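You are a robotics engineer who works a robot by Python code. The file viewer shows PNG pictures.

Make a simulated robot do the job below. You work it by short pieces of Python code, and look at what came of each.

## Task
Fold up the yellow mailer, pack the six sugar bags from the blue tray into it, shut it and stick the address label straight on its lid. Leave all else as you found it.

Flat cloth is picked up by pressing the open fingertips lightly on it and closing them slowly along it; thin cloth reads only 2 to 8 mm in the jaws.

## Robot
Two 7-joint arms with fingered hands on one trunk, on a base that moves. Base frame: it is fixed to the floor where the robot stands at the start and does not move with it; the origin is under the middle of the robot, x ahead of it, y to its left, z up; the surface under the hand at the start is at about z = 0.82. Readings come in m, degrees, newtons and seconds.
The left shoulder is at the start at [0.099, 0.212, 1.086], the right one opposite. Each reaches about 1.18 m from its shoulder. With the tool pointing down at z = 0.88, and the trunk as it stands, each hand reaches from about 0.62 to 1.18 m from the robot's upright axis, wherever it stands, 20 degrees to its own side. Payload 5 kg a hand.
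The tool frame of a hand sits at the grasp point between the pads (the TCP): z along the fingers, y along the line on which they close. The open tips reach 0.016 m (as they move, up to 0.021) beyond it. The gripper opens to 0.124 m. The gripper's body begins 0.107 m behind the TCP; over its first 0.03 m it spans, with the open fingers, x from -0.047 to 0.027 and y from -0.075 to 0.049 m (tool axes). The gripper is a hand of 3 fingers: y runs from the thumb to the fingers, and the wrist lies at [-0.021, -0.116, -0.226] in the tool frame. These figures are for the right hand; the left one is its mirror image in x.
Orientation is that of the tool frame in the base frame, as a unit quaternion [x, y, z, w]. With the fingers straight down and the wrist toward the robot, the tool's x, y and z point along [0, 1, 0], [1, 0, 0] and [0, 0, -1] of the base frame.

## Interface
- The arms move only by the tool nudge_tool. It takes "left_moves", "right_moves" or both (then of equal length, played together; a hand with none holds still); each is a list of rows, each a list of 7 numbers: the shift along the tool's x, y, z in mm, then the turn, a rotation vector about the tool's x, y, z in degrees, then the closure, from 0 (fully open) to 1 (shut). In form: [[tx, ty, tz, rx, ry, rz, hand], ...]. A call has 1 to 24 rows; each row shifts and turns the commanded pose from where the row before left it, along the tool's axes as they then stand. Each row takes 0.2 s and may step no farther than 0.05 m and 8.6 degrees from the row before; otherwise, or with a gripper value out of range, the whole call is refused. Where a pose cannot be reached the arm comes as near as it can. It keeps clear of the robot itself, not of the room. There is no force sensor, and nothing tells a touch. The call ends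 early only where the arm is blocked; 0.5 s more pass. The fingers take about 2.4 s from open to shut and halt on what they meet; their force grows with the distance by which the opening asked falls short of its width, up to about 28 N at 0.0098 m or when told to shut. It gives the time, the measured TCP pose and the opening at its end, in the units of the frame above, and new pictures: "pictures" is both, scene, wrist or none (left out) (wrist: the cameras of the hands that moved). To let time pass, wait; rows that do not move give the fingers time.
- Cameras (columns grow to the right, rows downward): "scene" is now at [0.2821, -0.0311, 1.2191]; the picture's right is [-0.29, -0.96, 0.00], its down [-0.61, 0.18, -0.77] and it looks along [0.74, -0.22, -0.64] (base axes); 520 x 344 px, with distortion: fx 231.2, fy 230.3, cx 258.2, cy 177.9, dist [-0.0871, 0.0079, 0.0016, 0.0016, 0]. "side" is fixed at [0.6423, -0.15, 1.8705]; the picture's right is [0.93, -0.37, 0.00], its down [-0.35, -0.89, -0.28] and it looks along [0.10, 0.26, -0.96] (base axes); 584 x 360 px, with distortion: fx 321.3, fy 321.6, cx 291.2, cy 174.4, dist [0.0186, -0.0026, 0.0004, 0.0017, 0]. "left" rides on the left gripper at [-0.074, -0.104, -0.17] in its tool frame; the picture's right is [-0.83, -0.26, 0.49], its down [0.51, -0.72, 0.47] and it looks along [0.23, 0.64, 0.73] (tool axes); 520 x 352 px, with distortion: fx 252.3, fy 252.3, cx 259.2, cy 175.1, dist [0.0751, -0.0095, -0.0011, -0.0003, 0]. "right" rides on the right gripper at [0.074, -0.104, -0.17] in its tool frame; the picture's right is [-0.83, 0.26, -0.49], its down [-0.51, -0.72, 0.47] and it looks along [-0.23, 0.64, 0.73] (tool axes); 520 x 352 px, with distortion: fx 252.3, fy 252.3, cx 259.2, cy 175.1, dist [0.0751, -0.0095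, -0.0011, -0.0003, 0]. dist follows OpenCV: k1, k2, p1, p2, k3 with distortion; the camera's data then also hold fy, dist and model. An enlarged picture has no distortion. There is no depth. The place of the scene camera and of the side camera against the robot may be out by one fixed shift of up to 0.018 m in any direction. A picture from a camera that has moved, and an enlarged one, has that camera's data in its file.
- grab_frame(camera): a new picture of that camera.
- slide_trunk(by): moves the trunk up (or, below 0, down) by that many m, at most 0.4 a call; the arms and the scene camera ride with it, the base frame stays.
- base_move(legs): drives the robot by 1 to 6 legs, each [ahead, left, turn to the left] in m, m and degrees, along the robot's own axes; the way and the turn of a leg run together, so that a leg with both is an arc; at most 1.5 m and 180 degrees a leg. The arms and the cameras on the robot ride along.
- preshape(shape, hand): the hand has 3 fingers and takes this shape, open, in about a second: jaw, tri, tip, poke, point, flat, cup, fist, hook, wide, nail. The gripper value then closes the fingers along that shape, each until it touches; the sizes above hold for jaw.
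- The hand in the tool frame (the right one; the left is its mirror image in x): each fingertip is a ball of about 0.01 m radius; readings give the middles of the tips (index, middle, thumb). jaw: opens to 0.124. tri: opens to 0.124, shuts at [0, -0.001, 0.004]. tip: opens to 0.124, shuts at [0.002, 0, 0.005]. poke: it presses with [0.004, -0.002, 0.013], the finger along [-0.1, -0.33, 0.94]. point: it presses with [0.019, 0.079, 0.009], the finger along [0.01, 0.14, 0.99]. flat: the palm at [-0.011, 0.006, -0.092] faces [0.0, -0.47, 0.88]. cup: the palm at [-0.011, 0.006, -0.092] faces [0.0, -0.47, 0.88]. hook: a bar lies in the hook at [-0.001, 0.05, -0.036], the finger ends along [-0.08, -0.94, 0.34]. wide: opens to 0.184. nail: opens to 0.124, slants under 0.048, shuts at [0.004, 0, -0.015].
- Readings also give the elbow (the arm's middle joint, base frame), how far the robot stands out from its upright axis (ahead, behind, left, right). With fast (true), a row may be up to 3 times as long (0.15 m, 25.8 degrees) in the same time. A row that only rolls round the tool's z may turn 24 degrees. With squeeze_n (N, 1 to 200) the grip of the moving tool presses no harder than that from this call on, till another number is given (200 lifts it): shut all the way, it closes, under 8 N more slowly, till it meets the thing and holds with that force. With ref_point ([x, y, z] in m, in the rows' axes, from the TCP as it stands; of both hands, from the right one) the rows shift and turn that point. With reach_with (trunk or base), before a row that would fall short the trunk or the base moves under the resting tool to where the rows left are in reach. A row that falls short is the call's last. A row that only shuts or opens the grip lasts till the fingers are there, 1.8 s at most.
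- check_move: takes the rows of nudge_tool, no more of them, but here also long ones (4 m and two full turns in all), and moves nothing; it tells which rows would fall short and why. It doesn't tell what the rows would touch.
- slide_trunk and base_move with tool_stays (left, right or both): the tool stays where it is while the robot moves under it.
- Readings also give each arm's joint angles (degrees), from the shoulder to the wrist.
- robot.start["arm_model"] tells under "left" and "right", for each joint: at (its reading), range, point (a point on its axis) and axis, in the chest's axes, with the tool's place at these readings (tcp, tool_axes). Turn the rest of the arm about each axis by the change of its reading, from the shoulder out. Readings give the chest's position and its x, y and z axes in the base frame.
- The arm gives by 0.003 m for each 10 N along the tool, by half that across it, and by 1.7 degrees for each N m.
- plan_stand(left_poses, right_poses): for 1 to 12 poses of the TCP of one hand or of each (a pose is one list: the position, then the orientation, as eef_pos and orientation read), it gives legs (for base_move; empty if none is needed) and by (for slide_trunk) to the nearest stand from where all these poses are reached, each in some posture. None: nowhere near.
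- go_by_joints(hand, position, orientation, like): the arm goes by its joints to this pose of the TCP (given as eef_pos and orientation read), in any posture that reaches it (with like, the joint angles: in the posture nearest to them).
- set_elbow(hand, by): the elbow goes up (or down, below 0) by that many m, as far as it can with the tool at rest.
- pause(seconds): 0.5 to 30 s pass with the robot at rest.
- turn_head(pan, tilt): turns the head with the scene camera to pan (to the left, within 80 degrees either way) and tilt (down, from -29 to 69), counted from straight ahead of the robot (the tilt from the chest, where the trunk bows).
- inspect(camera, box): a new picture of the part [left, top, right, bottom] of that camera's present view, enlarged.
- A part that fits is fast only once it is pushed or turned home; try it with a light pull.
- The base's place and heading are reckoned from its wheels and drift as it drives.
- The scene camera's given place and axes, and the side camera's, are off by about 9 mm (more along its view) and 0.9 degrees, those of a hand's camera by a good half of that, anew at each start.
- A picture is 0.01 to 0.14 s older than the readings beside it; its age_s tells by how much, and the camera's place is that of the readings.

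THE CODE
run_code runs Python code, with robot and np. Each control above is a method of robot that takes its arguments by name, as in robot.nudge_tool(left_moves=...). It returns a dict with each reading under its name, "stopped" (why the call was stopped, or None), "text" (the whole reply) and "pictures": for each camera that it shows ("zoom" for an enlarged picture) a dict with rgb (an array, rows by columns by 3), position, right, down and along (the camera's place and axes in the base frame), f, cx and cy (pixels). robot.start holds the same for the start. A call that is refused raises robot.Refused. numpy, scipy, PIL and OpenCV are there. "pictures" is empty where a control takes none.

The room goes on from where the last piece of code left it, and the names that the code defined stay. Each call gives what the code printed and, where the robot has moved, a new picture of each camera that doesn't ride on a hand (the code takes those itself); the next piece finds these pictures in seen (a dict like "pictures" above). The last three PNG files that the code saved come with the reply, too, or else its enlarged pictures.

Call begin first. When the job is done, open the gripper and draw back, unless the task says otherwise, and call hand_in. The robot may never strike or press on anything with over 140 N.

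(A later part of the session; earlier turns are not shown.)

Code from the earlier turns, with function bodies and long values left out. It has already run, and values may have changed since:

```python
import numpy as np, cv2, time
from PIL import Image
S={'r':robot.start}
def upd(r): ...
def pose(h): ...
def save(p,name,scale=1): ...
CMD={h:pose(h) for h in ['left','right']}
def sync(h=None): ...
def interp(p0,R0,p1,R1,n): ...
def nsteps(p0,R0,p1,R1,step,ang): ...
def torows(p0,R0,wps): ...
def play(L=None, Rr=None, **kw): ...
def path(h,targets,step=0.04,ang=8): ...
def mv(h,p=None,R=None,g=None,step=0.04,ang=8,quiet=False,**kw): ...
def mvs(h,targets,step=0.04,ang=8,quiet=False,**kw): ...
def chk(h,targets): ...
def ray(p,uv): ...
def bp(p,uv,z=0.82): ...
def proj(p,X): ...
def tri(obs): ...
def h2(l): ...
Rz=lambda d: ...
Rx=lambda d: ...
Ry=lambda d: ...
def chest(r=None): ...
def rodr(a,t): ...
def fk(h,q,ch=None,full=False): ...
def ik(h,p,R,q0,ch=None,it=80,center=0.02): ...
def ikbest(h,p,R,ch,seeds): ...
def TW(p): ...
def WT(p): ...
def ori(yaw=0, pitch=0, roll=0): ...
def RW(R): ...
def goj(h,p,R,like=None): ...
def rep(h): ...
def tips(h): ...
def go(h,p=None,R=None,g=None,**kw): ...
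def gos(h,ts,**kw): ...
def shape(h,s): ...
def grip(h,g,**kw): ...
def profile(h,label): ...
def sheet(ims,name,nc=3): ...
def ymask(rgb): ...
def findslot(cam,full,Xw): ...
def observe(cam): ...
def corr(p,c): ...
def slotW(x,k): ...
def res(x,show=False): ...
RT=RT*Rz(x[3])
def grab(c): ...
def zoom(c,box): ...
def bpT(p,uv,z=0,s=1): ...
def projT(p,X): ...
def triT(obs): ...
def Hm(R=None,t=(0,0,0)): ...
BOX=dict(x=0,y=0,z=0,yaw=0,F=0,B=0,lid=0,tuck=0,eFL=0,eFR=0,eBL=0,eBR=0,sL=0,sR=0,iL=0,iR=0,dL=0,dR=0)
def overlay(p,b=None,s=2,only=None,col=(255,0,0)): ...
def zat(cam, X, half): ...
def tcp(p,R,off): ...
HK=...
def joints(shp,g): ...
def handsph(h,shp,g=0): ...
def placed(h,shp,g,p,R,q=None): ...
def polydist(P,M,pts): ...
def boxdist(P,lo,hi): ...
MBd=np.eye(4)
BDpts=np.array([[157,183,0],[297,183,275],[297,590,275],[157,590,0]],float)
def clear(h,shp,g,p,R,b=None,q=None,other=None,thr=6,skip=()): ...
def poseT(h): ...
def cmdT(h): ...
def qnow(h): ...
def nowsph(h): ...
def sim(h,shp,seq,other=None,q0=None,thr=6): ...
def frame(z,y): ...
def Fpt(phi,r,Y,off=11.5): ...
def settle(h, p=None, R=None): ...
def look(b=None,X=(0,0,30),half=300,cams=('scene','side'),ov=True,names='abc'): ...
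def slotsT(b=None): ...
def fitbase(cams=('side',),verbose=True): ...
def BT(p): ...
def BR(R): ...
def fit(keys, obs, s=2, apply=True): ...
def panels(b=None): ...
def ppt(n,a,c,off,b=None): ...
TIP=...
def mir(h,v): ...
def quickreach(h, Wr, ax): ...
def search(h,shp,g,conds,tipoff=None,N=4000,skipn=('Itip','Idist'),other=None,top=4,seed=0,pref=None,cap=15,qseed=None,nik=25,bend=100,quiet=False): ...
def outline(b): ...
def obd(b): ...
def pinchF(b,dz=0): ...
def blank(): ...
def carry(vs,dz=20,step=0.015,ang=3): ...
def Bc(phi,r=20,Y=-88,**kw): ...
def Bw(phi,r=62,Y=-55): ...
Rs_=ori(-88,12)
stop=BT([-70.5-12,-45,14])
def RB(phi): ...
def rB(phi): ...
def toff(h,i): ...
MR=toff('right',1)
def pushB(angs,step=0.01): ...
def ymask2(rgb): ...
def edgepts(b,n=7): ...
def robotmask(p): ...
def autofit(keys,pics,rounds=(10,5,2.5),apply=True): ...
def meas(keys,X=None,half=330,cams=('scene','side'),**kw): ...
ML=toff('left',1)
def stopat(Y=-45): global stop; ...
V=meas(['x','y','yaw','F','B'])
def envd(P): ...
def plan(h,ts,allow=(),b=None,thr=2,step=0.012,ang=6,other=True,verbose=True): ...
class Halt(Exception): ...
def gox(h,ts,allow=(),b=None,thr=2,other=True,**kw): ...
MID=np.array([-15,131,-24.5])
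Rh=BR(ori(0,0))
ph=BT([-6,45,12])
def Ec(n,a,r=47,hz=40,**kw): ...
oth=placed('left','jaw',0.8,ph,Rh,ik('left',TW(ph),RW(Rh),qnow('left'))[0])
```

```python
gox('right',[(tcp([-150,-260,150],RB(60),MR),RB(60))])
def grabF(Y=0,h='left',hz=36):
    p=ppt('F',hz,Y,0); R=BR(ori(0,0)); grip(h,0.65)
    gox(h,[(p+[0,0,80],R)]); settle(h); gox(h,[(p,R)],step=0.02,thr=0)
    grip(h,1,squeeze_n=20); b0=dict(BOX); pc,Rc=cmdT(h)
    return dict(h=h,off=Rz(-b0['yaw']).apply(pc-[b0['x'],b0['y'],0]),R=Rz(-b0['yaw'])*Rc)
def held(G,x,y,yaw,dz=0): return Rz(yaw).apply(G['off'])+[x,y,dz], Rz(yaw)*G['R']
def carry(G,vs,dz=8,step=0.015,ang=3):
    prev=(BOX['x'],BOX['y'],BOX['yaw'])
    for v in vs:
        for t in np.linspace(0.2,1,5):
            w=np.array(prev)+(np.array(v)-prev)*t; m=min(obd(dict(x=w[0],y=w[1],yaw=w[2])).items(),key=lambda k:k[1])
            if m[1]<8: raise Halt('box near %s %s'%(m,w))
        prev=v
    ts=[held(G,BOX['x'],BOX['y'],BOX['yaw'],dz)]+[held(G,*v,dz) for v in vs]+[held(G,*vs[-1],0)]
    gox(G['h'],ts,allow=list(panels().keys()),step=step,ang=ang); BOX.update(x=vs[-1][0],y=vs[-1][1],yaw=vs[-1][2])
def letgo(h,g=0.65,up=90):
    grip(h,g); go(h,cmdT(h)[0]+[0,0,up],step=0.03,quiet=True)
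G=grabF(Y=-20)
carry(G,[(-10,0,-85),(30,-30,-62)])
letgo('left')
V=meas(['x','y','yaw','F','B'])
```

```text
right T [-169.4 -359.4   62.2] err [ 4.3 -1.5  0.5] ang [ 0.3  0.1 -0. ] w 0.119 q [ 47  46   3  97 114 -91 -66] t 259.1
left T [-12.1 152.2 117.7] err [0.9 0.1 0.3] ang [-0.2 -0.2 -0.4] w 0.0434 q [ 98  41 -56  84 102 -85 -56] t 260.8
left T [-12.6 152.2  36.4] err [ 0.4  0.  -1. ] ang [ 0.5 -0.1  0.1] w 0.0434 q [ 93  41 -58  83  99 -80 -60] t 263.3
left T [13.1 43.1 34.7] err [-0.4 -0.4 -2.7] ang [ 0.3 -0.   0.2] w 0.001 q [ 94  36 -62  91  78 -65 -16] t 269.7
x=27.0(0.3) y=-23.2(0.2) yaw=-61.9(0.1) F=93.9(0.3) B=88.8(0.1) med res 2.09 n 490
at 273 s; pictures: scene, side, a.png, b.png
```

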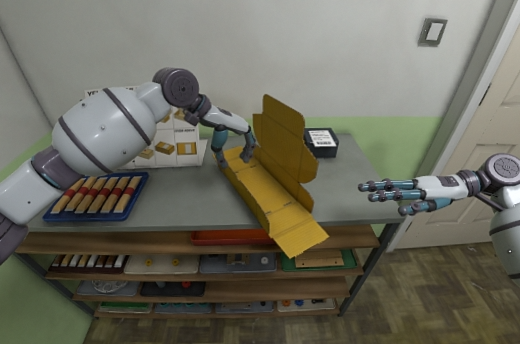

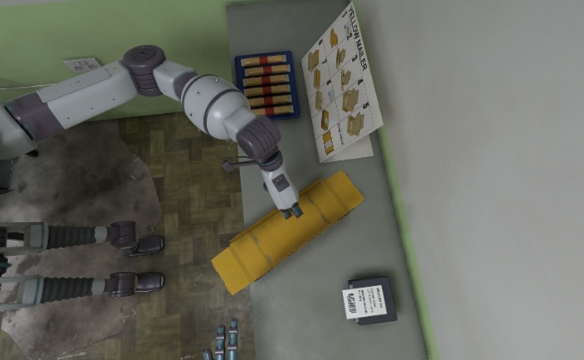

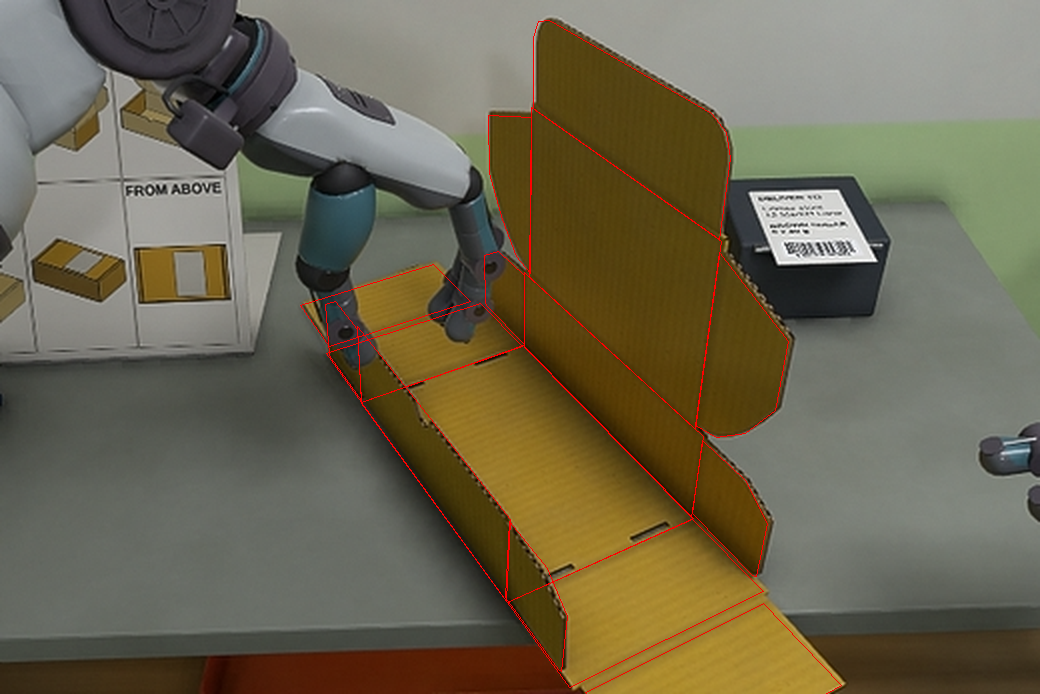

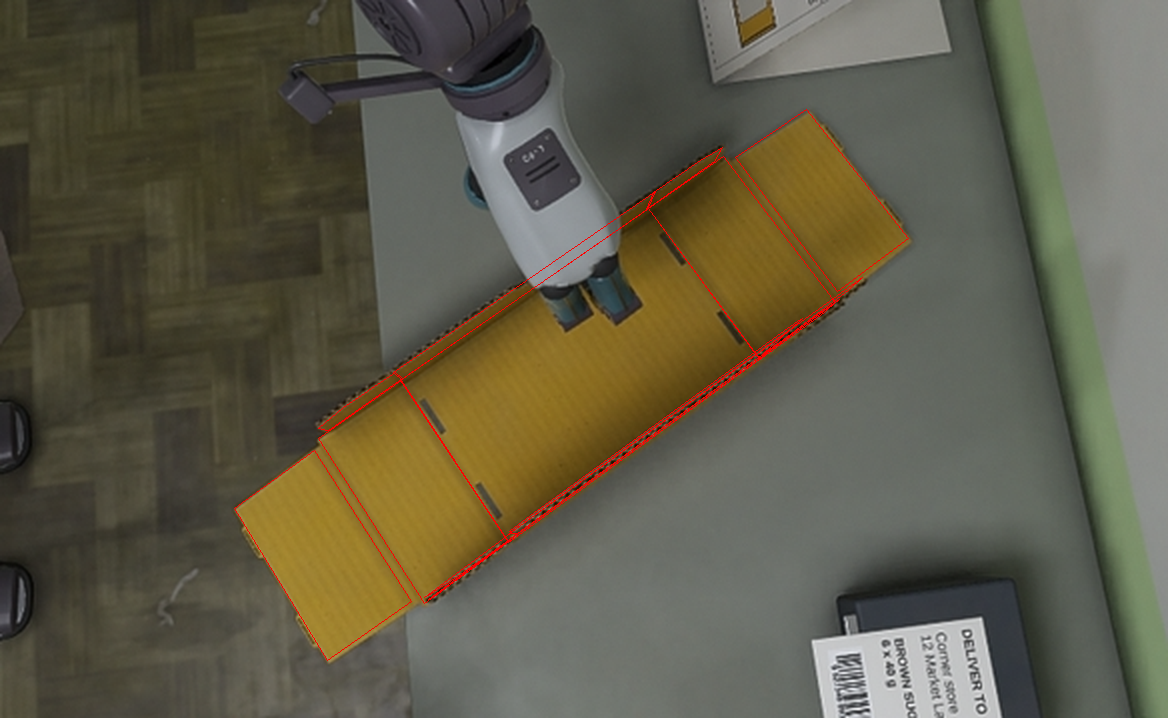

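```python
fitbase(); autofit(['F','B'],list(V.values()))
def hold(Y=45,X=-6,h='left',g=0.8,z=12,yaw=0):
    R=BR(ori(yaw,0)); p=BT([X,Y,z]); grip(h,g)
    gox(h,[(p+[0,0,95],R)]); settle(h); gox(h,[(p+[0,0,14],R)],thr=0,step=0.025); gos(h,[(p,R)],step=0.005)
hold()
def pushsim(h,shp,g,ts,key,pan,b0=None,amax=185,step=0.004,every=6,ignore=()):
    b={**BOX,**(b0 or {})}; a=b[key]; W=[]; o=nowsph('left' if h=='right' else 'right')
    for t0,t1 in zip(ts,ts[1:]):
        n=nsteps(np.array(t0[0])/1000,t0[1],np.array(t1[0])/1000,t1[1],step,3); g0=t0[2] if len(t0)>2 else g; g1=t1[2] if len(t1)>2 else g
        W+=[(p,R,g0+(g1-g0)*(i+1)/n,i==n-1) for i,(p,R) in enumerate(interp(np.array(t0[0],float),t0[1],np.array(t1[0],float),t1[1],n))]
    worst={}
    for p,R,gg,last in W:
        N,P,Rr=placed(h,shp,gg,p,R); who=''
        while a<amax:
            PN=panels({**b,key:a}); d=np.min([polydist(P,*PN[n]) for n in pan],0)-Rr; who=N[d.argmin()]+' %.0f'%d.min()
            if d.min()>-0.3: break
            a+=1
        D=envd(P); D.update({n:polydist(P,*v) for n,v in PN.items() if n not in pan and n not in ignore}); D['other']=(np.linalg.norm(P[:,None]-o[1][None],axis=2)-o[2][None]).min(1)
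        for n,d in D.items():
            d=d-Rr
            if d.min()<min(6,worst.get(n,(9,))[0]): worst[n]=(round(d.min()),str(N[d.argmin()]))
        if last: print('  ',key,round(a),who,worst); worst={}
    return a
IDX=np.array([16,118,-30.])
def LP(p,R,off): return (tcp(BT(p),BR(R),off),BR(R))
Re=ori(90,20)
earF=[LP(p,Re,MID) for p in [(-100,-200,40),(-92,-158,40),(-72,-158,40),(-50,-156,40),(-30,-146,40),(-14,-128,40),(-8,-105,40),(-8,-85,40),(-10,-70,40),(-14,-62,40)]]
pushsim('right','flat',0,earF,'eFR',['eFR'])
earB=[LP(p,Re,IDX) for p in [(100,-200,38),(92,-158,38),(72,-158,38),(50,-156,38),(30,-150,38),(12,-140,38),(2,-120,38),(-2,-100,38),(-2,-82,38),(4,-72,38)]]
pushsim('right','flat',0,earB,'eBR',['eBR'],b0={'eFR':0})
```

```text
base [ 28.7 -25.  -62.1] ['L1', 'L2', 'R1', 'R2'] [ 0.2 -0.1  0.1  0.2 -0.1 -0.1 -0.1 -0. ]
F=92.0(0.3) B=89.5(0.1) med res 1.81 n 489
left T [ 65.6  -0.3 106.5] err [-0.1 -1.7 -0.5] ang [0.2 0.1 0.2] w 0.0251 q [101  28 -62  81  80 -69 -17] t 275.5
left T [62.8  2.5 25.2] err [-2.8  1.1 -0.8] ang [0.2 0.1 0.2] w 0.0251 q [ 96  29 -63  80  77 -64 -19] t 278.5
left T [64.7  1.8 20.2] err [-1.   0.4  8.2] ang [0.2 0.1 0.1] w 0.0267 q [ 96  28 -64  79  78 -64 -20] t 279.5
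   eFR 0 Mmid 10 {}
   eFR 11 Mtip 0 {}
   eFR 37 Mtip 0 {}
   eFR 61 Mtip 0 {}
   eFR 85 Mtip 1 {}
   eFR 107 Mtip 1 {}
   eFR 132 Itip -0 {}
   eFR 151 Itip 0 {}
   eFR 161 Itip -0 {}
   eBR 0 Imid 10 {}
   eBR 13 Itip 0 {}
   eBR 38 Itip -0 {}
   eBR 58 Itip -0 {}
   eBR 83 Mtip -0 {}
   eBR 115 Mtip -0 {}
   eBR 135 Mtip 0 {}
   eBR 147 Mtip 0 {}
   eBR 157 Mtip 1 {}
at 280 s; pictures: scene, side, 450_zoom.png, 451_zoom.png, 452_zoom.png
```

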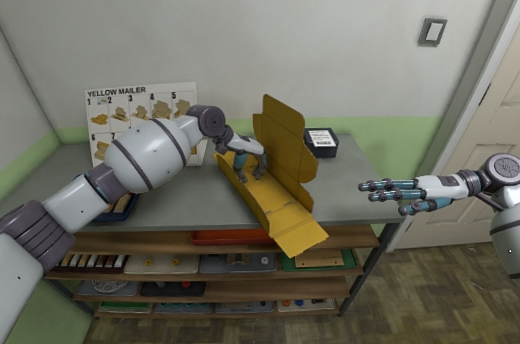

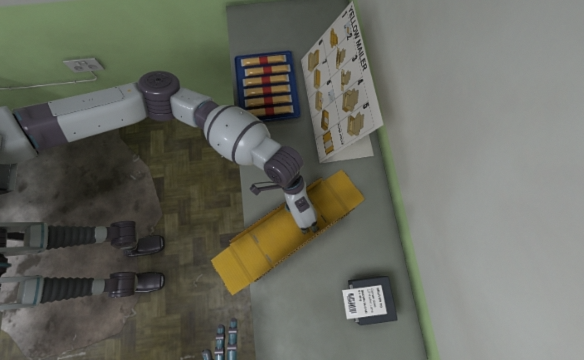

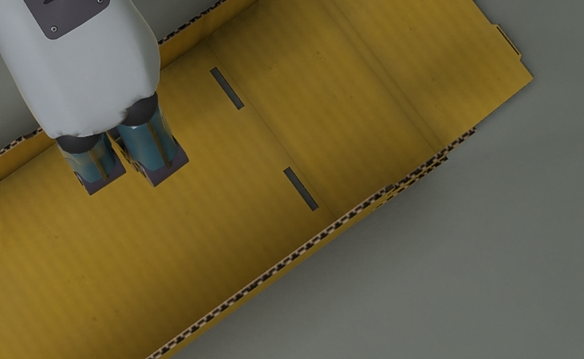

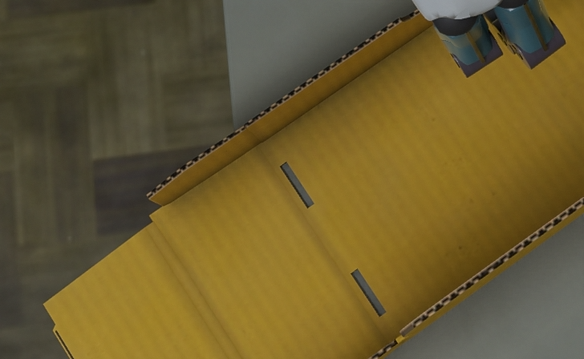

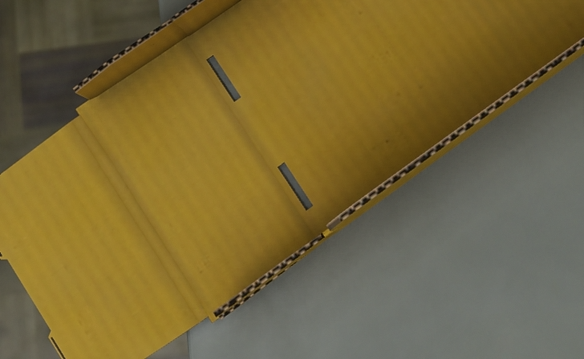

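```python
def tiny(): Image.new('RGB',(8,8)).save('t.png')
earB=[LP(p,Re,IDX) for p in [(100,-215,38),(92,-158,38),(72,-158,38),(50,-156,38),(30,-150,38),(12,-140,38),(2,-120,38),(-1,-100,38),(0,-90,38)]]
gox('right',[LP((130,-260,90),Re,IDX),earB[0]]); settle('right')
gox('right',earB[1:6],allow=('eBR',),step=0.01)
BOX['eBR']=80; V=look(cams=('scene','side'),X=BT([0,-100,40]),half=200)
```

```text
right T [-192.5 -275.4  -30.1] err [ 3.3 -0.   0.4] ang [ 0.1  0.1 -0.1] w 0.119 q [ 22  36   4 130  47 -59  -6] t 282.1
right T [-172.2 -164.4  -30.5] err [-1.4 -1.9  0. ] ang [ 0.5 -0.7 -0.7] w 0.0 q [ 30  26  -9 131  30 -64   0] t 287.5
at 288 s; pictures: scene, side, a.png, b.png
```

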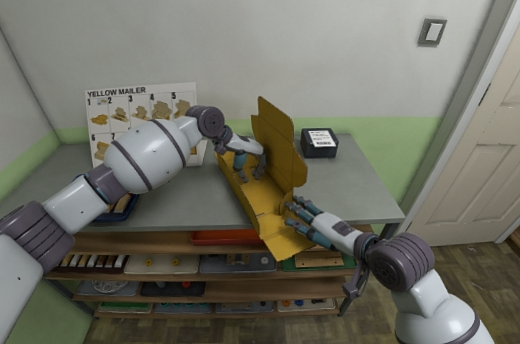

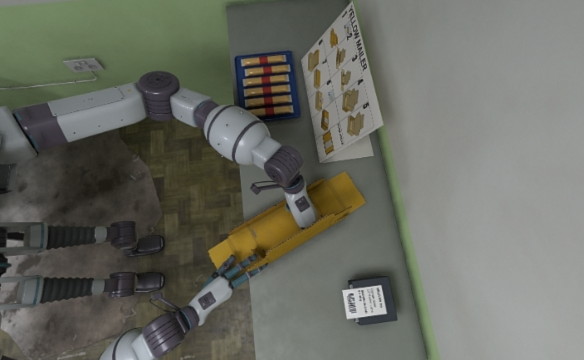

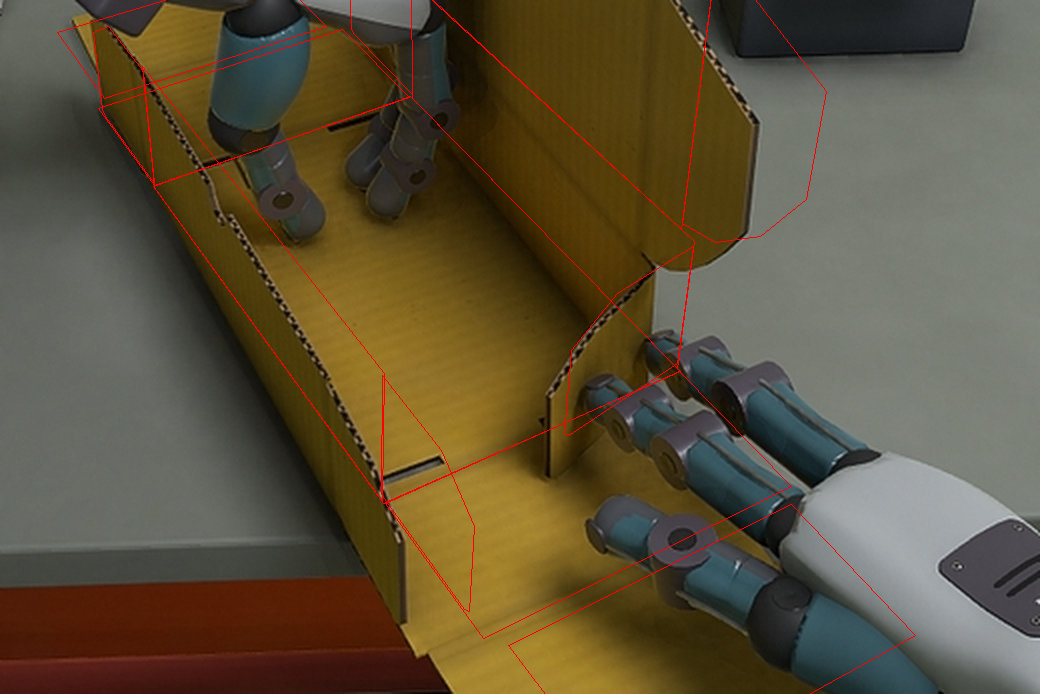

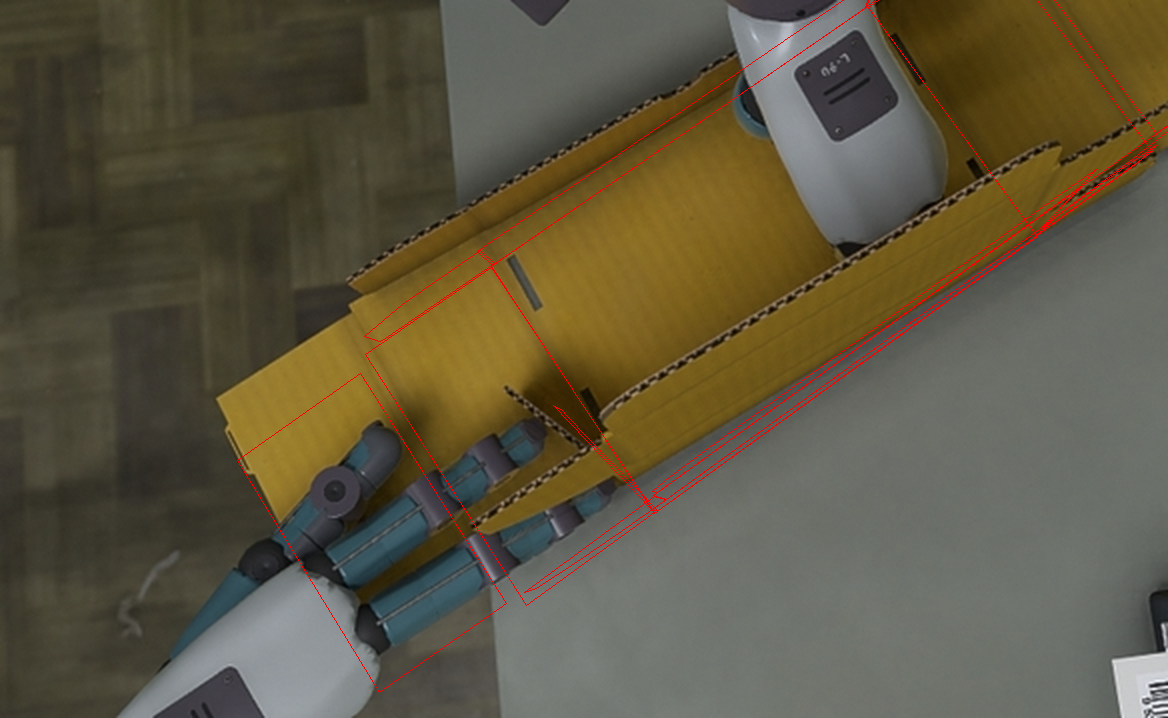

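```python
BOX.update(yaw=-67,x=25,y=-20,B=96,eBR=70)
V=meas(['x','y','yaw','F','B','lid'])
print(np.round([Rz(-BOX['yaw']).apply(t-[BOX['x'],BOX['y'],0]) for t in tips('right')],1))
```

```text
x=24.3(0.3) y=-14.5(0.2) yaw=-66.7(0.1) F=94.0(0.3) B=92.4(0.5) lid=0.7(0.6) med res 1.20 n 380
[[  35.4 -139.8   41.8]
 [  70.5 -125.8   36.2]
 [   6.  -199.2   48. ]]
at 288 s; pictures: a.png, b.png
```

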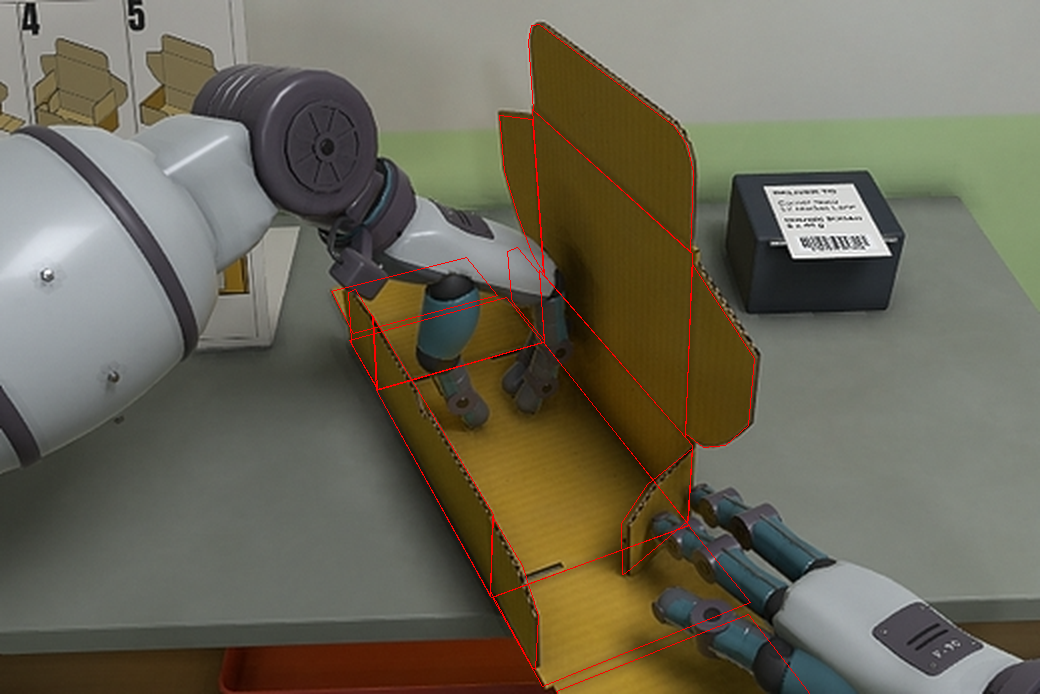

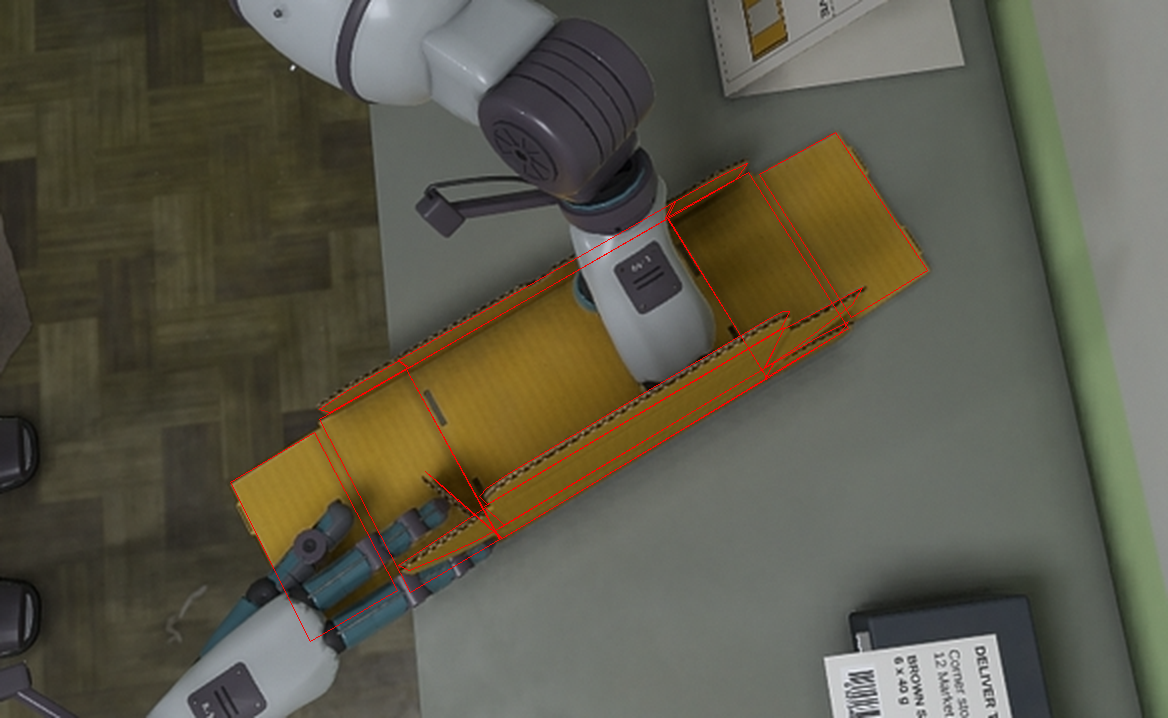

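```python
def loc(p): return Rz(-BOX['yaw']).apply(np.array(p)-[BOX['x'],BOX['y'],0])
m0=loc(tips('right')[1])
gos('right',[LP(m0+[8,-25,0],Re,MID),LP(m0+[5,-65,0],Re,MID)],step=0.012)
BOX['eBR']=40
V=meas(['x','y','yaw','F','B','lid'],X=BT([0,-60,60]),half=260)
```

```text
right T [-233.4 -191.6  -31.5] err [-0.9 -0.8  0.1] ang [-0.4 -0.2  0.1] w 0.1193 q [ 20  27  -4 139  27 -64   3] t 289.5
x=25.7(0.3) y=-13.3(0.2) yaw=-67.2(0.1) F=93.8(0.3) B=90.6(0.7) lid=0.4(1.2) med res 1.05 n 354
at 289 s; pictures: scene, side, a.png, b.png
```

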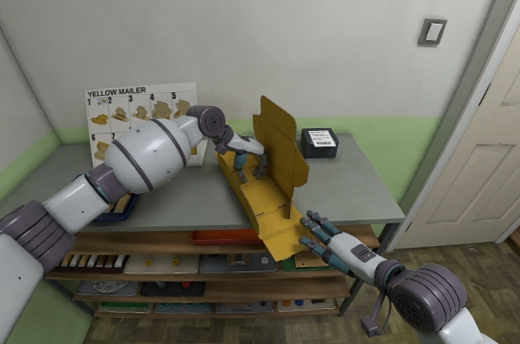

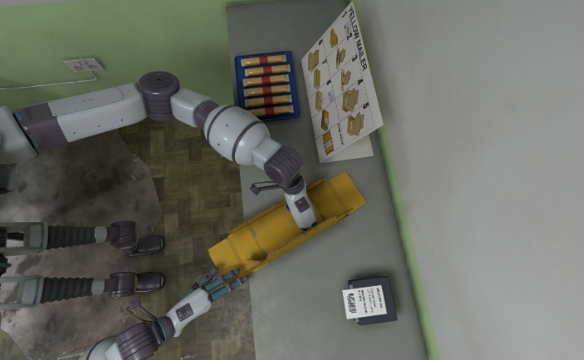

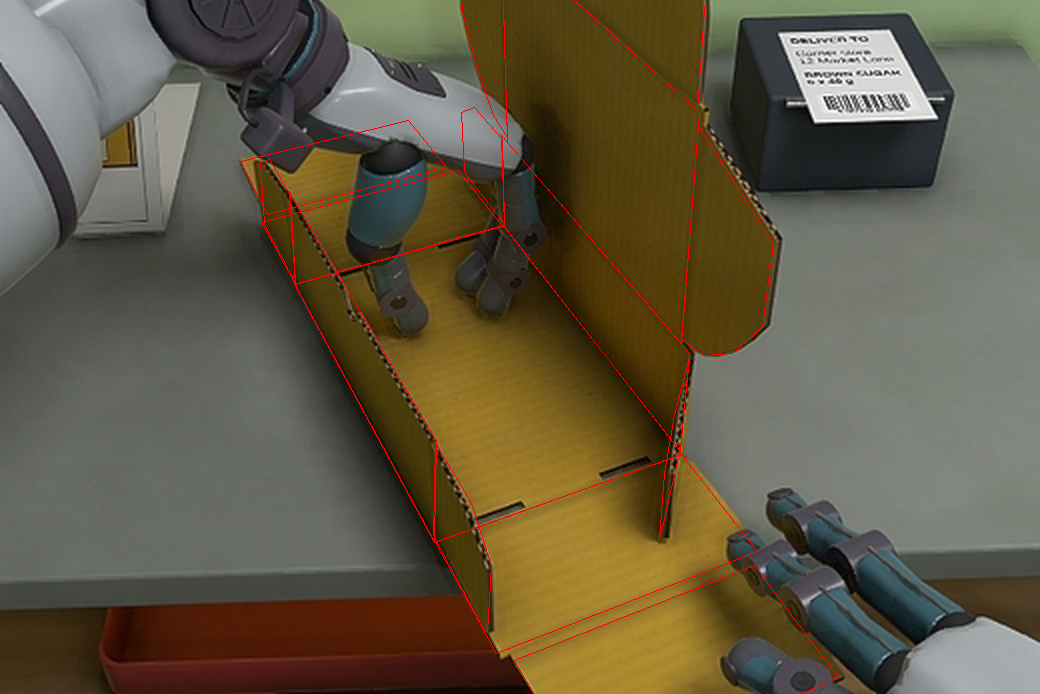

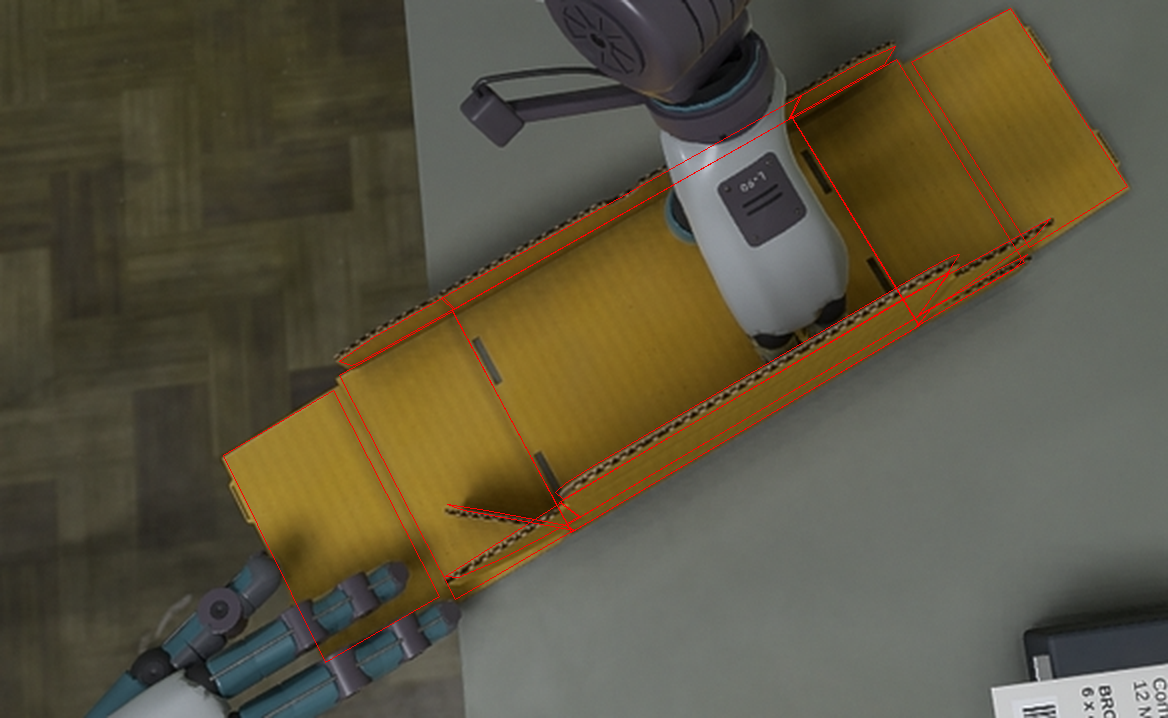

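```python
go('left',cmdT('left')[0]+[-4,8,30],step=0.015,quiet=True); go('left',cmdT('left')[0]+[0,0,65],quiet=True)
fitbase(); hold(Y=-10,X=-8,z=10.5)
def EP(n,a,r=48,hz=38,R=None,off=MID,**kw):
    R=BR(Re) if R is None else R
    return (tcp(Ec(n,a,r,hz,F=90,B=90)[0],R,off),R)
ts=[LP((55,-185,38),Re,MID)]+[EP('eBR',a) for a in (38,55,72,90,105)]
pushsim('right','flat',0,ts,'eBR',['eBR'])
gox('right',ts,allow=('eBR',),step=0.008)
BOX['eBR']=100; V=look(cams=('side',),X=BT([0,-100,40]),half=200)
```

```text
base [ 28.4 -16.5 -67.8] ['L2', 'R1', 'R2'] [  0.1   0.3   2.2  -0.5 -11.7   0.1]
left T [ 16.6 -10.7 106.7] err [0.4 2.2 1.2] ang [ 0.2 -0.2  0.1] w 0.0242 q [100  31 -62  89  81 -70 -18] t 292.7
left T [ 15.7 -13.2  22.5] err [-0.5 -0.3 -2. ] ang [-0.3 -0.1 -0.1] w 0.0242 q [ 94  30 -63  87  79 -65 -21] t 295.0
left T [ 14.6 -13.3  18.2] err [-1.5 -0.4  7.7] ang [0.1 0.  0.2] w 0.0267 q [ 95  31 -64  87  79 -64 -21] t 296.1
   eBR 40 Itip 2 {}
   eBR 55 Mtip 0 {}
   eBR 72 Mtip 0 {}
   eBR 90 Mtip 0 {}
   eBR 105 Mtip -0 {}
right T [-178.2 -107.1  -27.5] err [-1.2 -0.2  0.8] ang [-0.3 -0.4  0.1] w 0.1193 q [ 31  18 -15 134  15 -70   6] t 299.9
at 300 s; pictures: scene, side, a.png
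```

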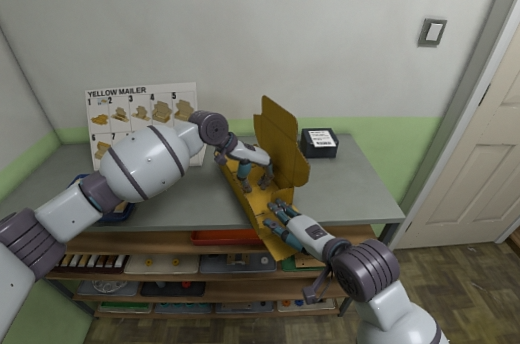

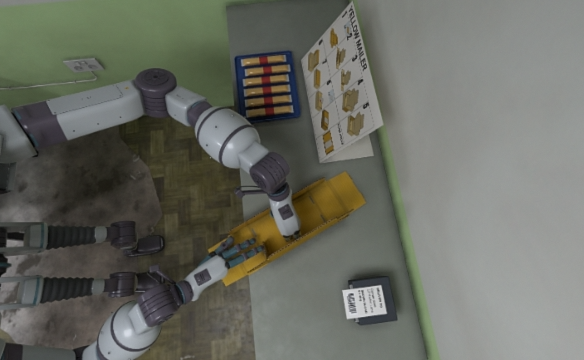

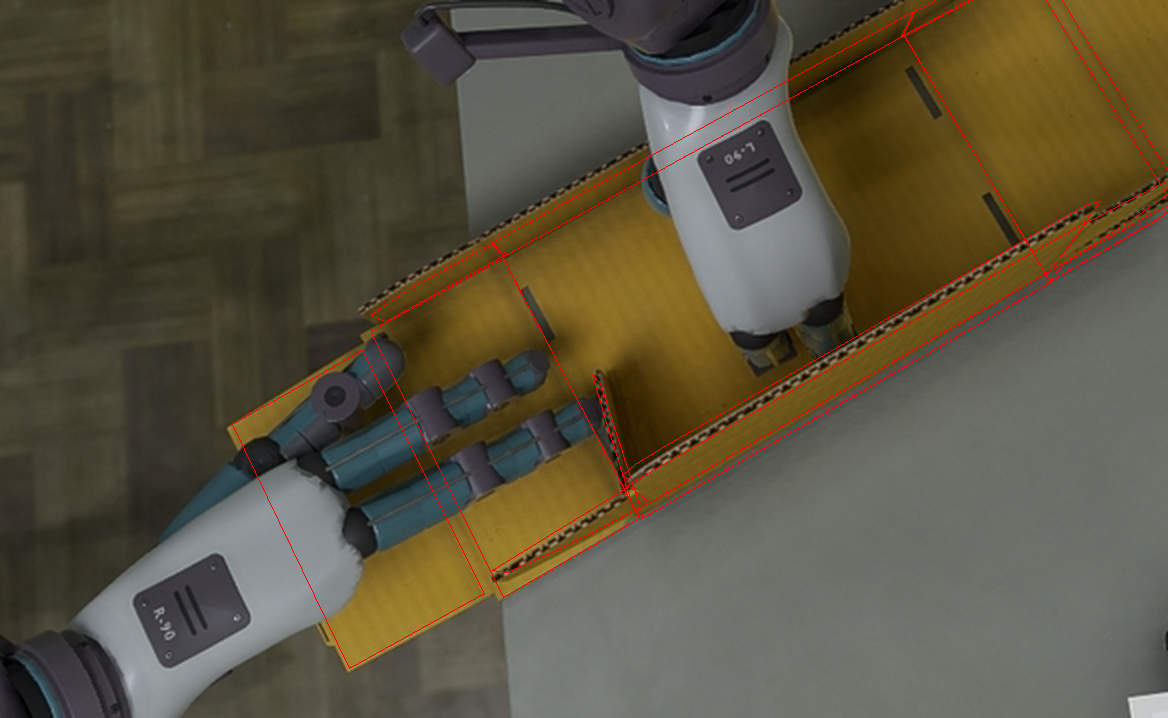

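```python
BOX.update(x=26,y=-14,yaw=-67.2)
gox('right',[EP('eBR',a) for a in (118,130,143)],allow=('eBR',),step=0.008)
overlay(zat('side',BT([0,-100,40]),270),{'eBR':138}).save('c.png')
gos('right',[EP('eBR',a) for a in (125,105,90)]+[LP((20,-170,38),Re,MID)],step=0.01)
BOX['eBR']=88
V=meas(['x','y','yaw','F','B','lid'],X=BT([0,-60,60]),half=260)
```

```text
right T [-147.1 -105.3  -26.6] err [-0.7  0.1  1.7] ang [-0.3 -0.2 -0.2] w 0.1193 q [ 35  18 -15 130  17 -70   5] t 301.7
right T [-236.2 -128.9  -29.6] err [-1.7  0.   0.2] ang [-0.2  0.   0. ] w 0.1193 q [ 23  21 -12 140  17 -69   5] t 304.4
x=26.0(0.3) y=-14.8(0.2) yaw=-67.0(0.1) F=92.2(0.3) B=83.3(0.5) lid=-0.0(0.6) med res 0.70 n 304
at 304 s; pictures: scene, side, c.png, a.png, b.png
```

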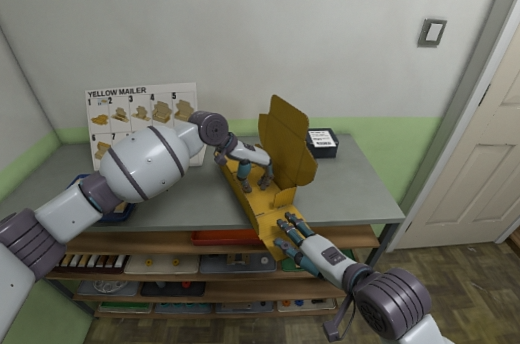

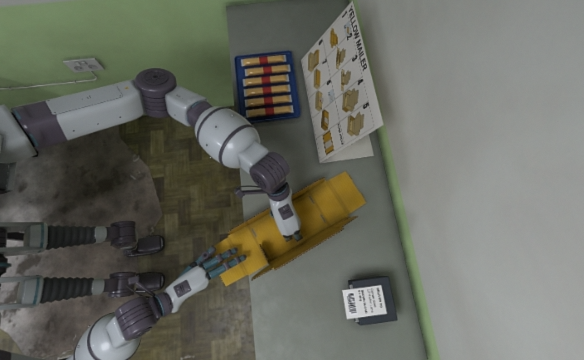

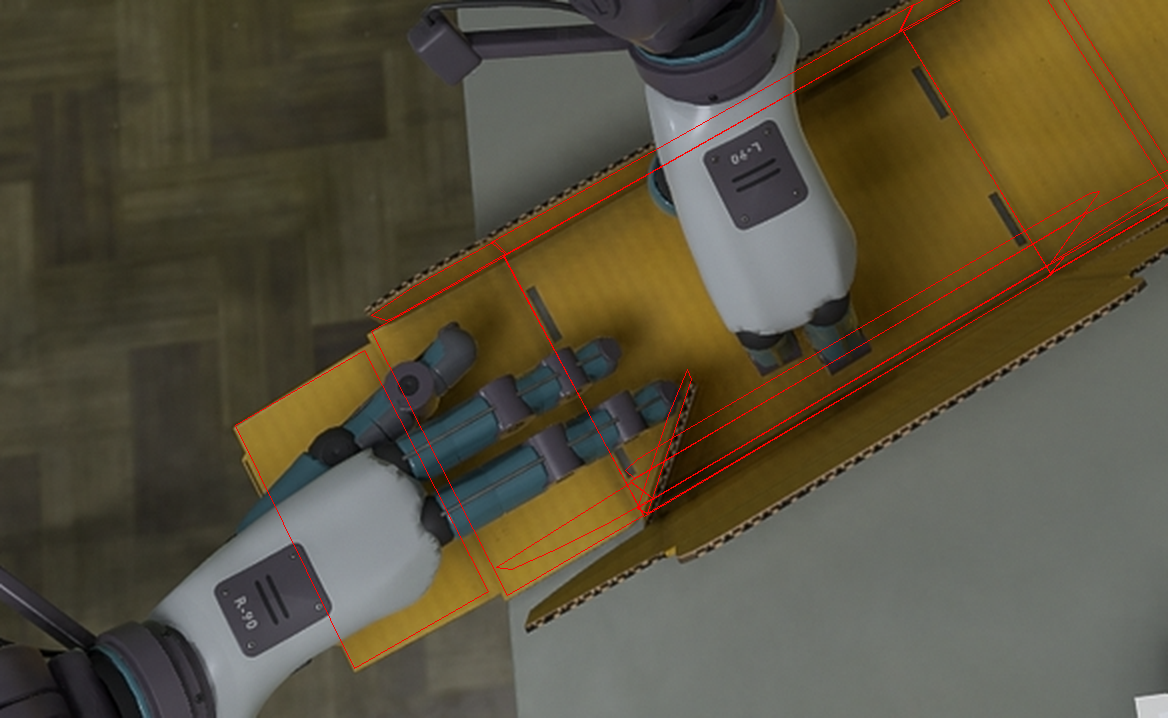

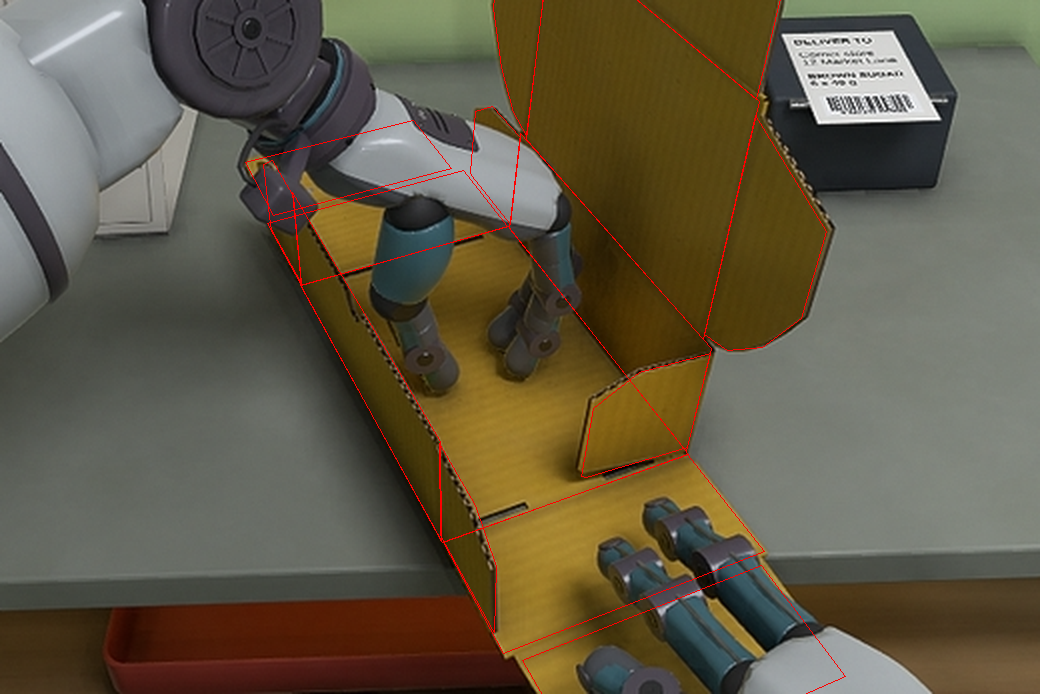

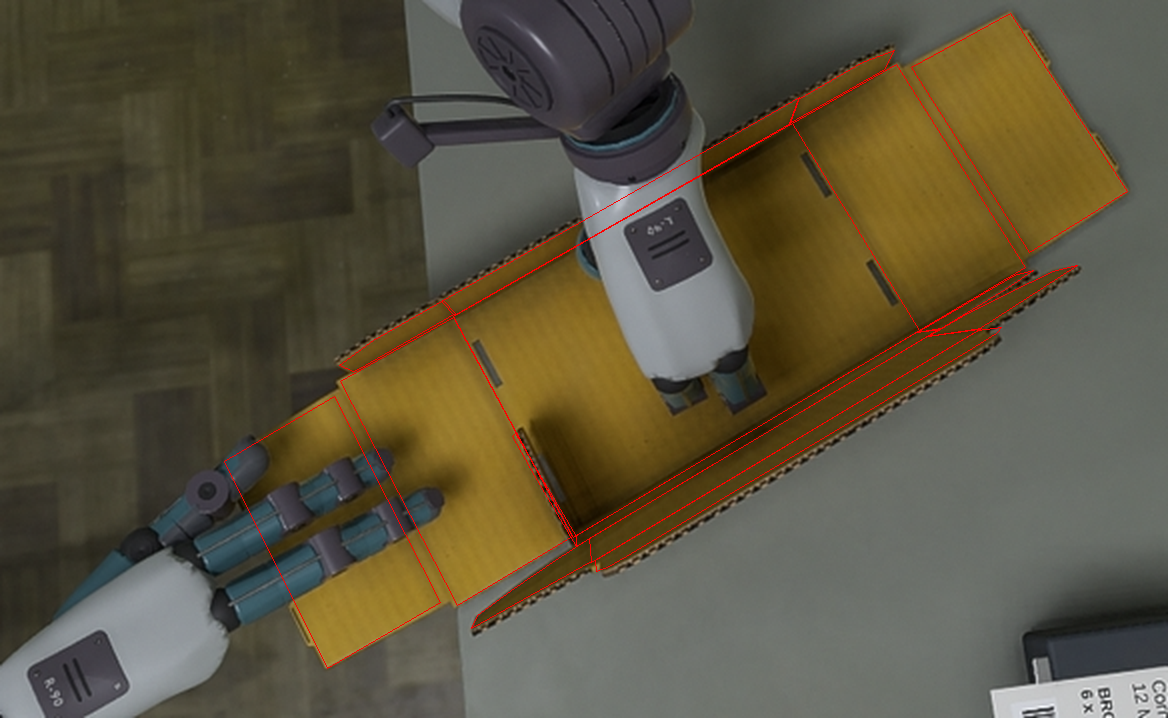

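```python
Re2=ori(90,3)
p0=Ec('eFR',0,50,38,F=90)[0]; l0=loc(p0); print(l0)
tsA=[LP((20,-165,95),Re2,MID),LP(l0+[-8,-5,65],Re2,MID),LP(l0+[-8,0,0],Re2,MID)]
tsB=[EP('eFR',a,r=50,R=BR(Re2)) for a in (0,15,30,45,60,75,90)]
tsC=[LP(p,Re2,MID) for p in [(-14,-108,38),(-11,-92,38),(-11,-80,38)]]
plan('right',tsA)
pushsim('right','flat',0,tsA[-1:]+tsB+tsC,'eFR',['eFR'],b0={'F':90})
plan('right',tsA+tsB+tsC,allow=('eFR',)); tiny()
```

```text
[ -82.  -161.    39.5]
right plan: n=24 ok | near eFR-Mmid 8@23
right hand would fall short: row 2 (row 2: joint 4 at its end (1 is at the shoulder); short by 0.049 m and 0.0 degrees; another posture of the arm reaches the last pose; with reach_with the robot looks for a place from which the rows are in reach)
right fingertips at the last pose, as now bent (base frame): [[0.503, 0.078, 0.864], [0.521, 0.049, 0.
   eFR 2 Mmid 0 {}
   eFR 15 Mtip -0 {}
   eFR 30 Mtip 0 {}
   eFR 45 Mtip 0 {}
   eFR 60 Mtip -0 {}
   eFR 75 Mtip -0 {}
   eFR 90 Mtip 0 {}
   eFR 105 Mtip 0 {}
   eFR 125 Itip 0 {}
   eFR 142 Itip 0 {}
right plan: n=42 ok | near eFR-Imid -12@31
right hand would fall short: row 2 (row 2: joint 4 at its end (1 is at the shoulder); short by 0.049 m and 0.0 degrees; another posture of the arm reaches the last pose; with reach_with the robot looks for a place from which the rows are in reach)
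right fingertips at the last pose, as now bent (base frame): [[0.595, 0.012, 0.863], [0.613, -0.016, 0
at 304 s; pictures: scene, side, t.png
```

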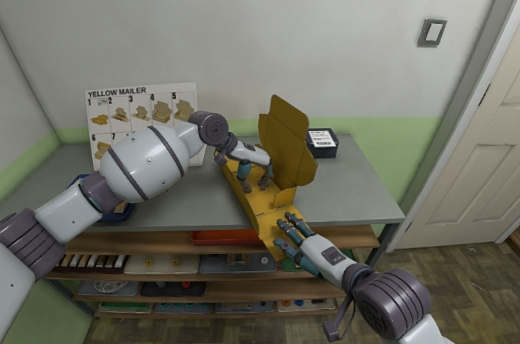

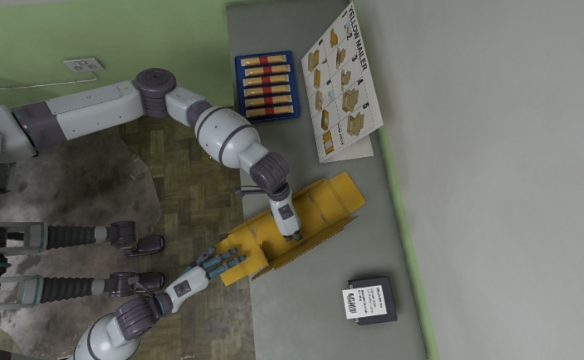

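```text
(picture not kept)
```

```python
for ya,pi in [(90,-20),(100,-15),(105,-10)]:
    Re2=ori(ya,pi); print(ya,pi)
    tsA=[LP((15,-160,105),Re2,MID),LP(l0+[-10,0,65],Re2,MID),LP(l0+[-10,2,0],Re2,MID)]
    tsB=[EP('eFR',a,r=50,R=BR(Re2)) for a in (0,15,30,45,60,75,90)]
    tsC=[LP(p,Re2,MID) for p in [(-14,-108,38),(-11,-92,38),(-11,-80,38)]]
    plan('right',tsA)
    pushsim('right','flat',0,tsA[-1:]+tsB+tsC,'eFR',['eFR'],b0={'F':90})
    plan('right',tsA+tsB+tsC,allow=('eFR',))
tiny()
```

```text
90 -20
right plan: n=29 ok | near 
   eFR 2 Mmid -0 {}
   eFR 15 Mmid -0 {}
   eFR 30 Mtip 0 {}
   eFR 45 Mtip 0 {}
   eFR 60 Mtip -0 {}
   eFR 75 Mtip 0 {}
   eFR 90 Mtip -0 {}
   eFR 105 Mtip 0 {}
   eFR 129 Itip -0 {}
   eFR 145 Itip -0 {}
right plan: n=47 ok | near eFR-Imid -12@36
100 -15
right plan: n=28 ok | near 
   eFR 4 Mmid 1 {}
   eFR 16 Mmid -0 {}
   eFR 30 Mtip 0 {}
   eFR 45 Mtip -0 {}
   eFR 60 Mtip 0 {}
   eFR 75 Mtip -0 {}
   eFR 90 Mtip 0 {}
   eFR 105 Mtip 0 {}
   eFR 119 Mtip 1 {}
   eFR 135 Itip -0 {}
right plan: n=46 ok | near eFR-Mtip -11@30, eBR-Mmid 8@44
105 -10
right plan: n=27 ok | near eFR-Mmid 7@26
   eFR 5 Mmid 0 {}
   eFR 17 Mmid 0 {}
   eFR 30 Mtip 0 {}
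   eFR 45 Mtip -0 {}
   eFR 60 Mtip -0 {}
   eFR 75 Mtip 0 {}
   eFR 90 Mtip 0 {}
   eFR 105 Mtip 0 {}
   eFR 119 Mtip 1 {'eBR': (5, 'Mmid')}
   eFR 129 Itip 0 {}
right plan: n=45 ok | near eFR-Mtip -11@29, eBR-Mmid 5@43
at 304 s; pictures: scene, side, t.png
```

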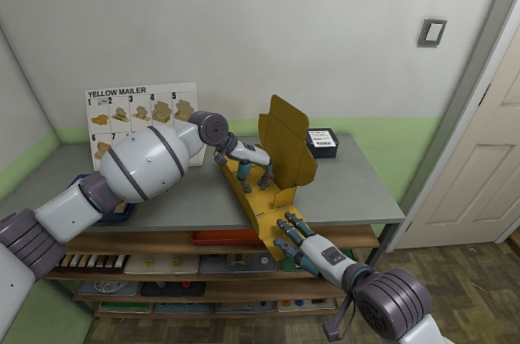

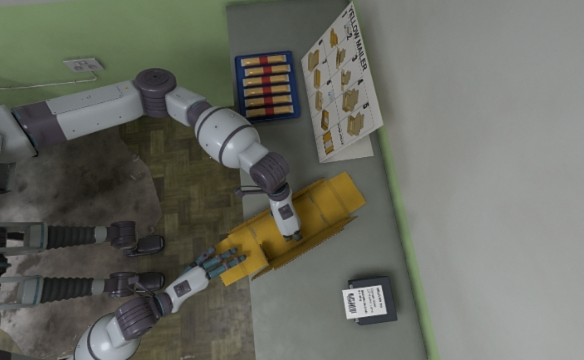

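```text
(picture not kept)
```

```python
Re2=ori(90,-20)
tsA=[LP((15,-160,105),Re2,MID),LP(l0+[-10,0,65],Re2,MID)]
gox('right',tsA); settle('right'); gox('right',[LP(l0+[-10,2,-8],Re2,MID)],step=0.02)
tsB=[EP('eFR',a,r=50,hz=30+a/9,R=BR(Re2)) for a in (0,15,30,45,60,75,90)]
gos('right',tsB,step=0.008)
BOX['eFR']=85
V=meas(['x','y','yaw','F','B'],X=BT([0,-70,50]),half=220)
```

```text
right T [-287.5  -29.3  125. ] err [-2.5  1.1 -1.3] ang [-0.4 -0.1 -0.1] w 0.1193 q [  94   33  -60  133   65 -109   63] t 306.9
right T [-284.   -29.5   54.1] err [-0.8  0.1  0.8] ang [-0.1 -0.   0.4] w 0.1193 q [ 96  37 -72 132  61 -97  63] t 309.4
right T [-221.3  -80.3   64.1] err [0.3 1.  0.8] ang [-0.1  0.1  0.3] w 0.1193 q [ 97  43 -70 125  64 -93  53] t 312.7
x=26.7(0.3) y=-15.1(0.3) yaw=-67.1(0.1) F=91.6(0.4) B=83.4(0.1) med res 0.43 n 182
at 313 s; pictures: scene, side, a.png, b.png
```

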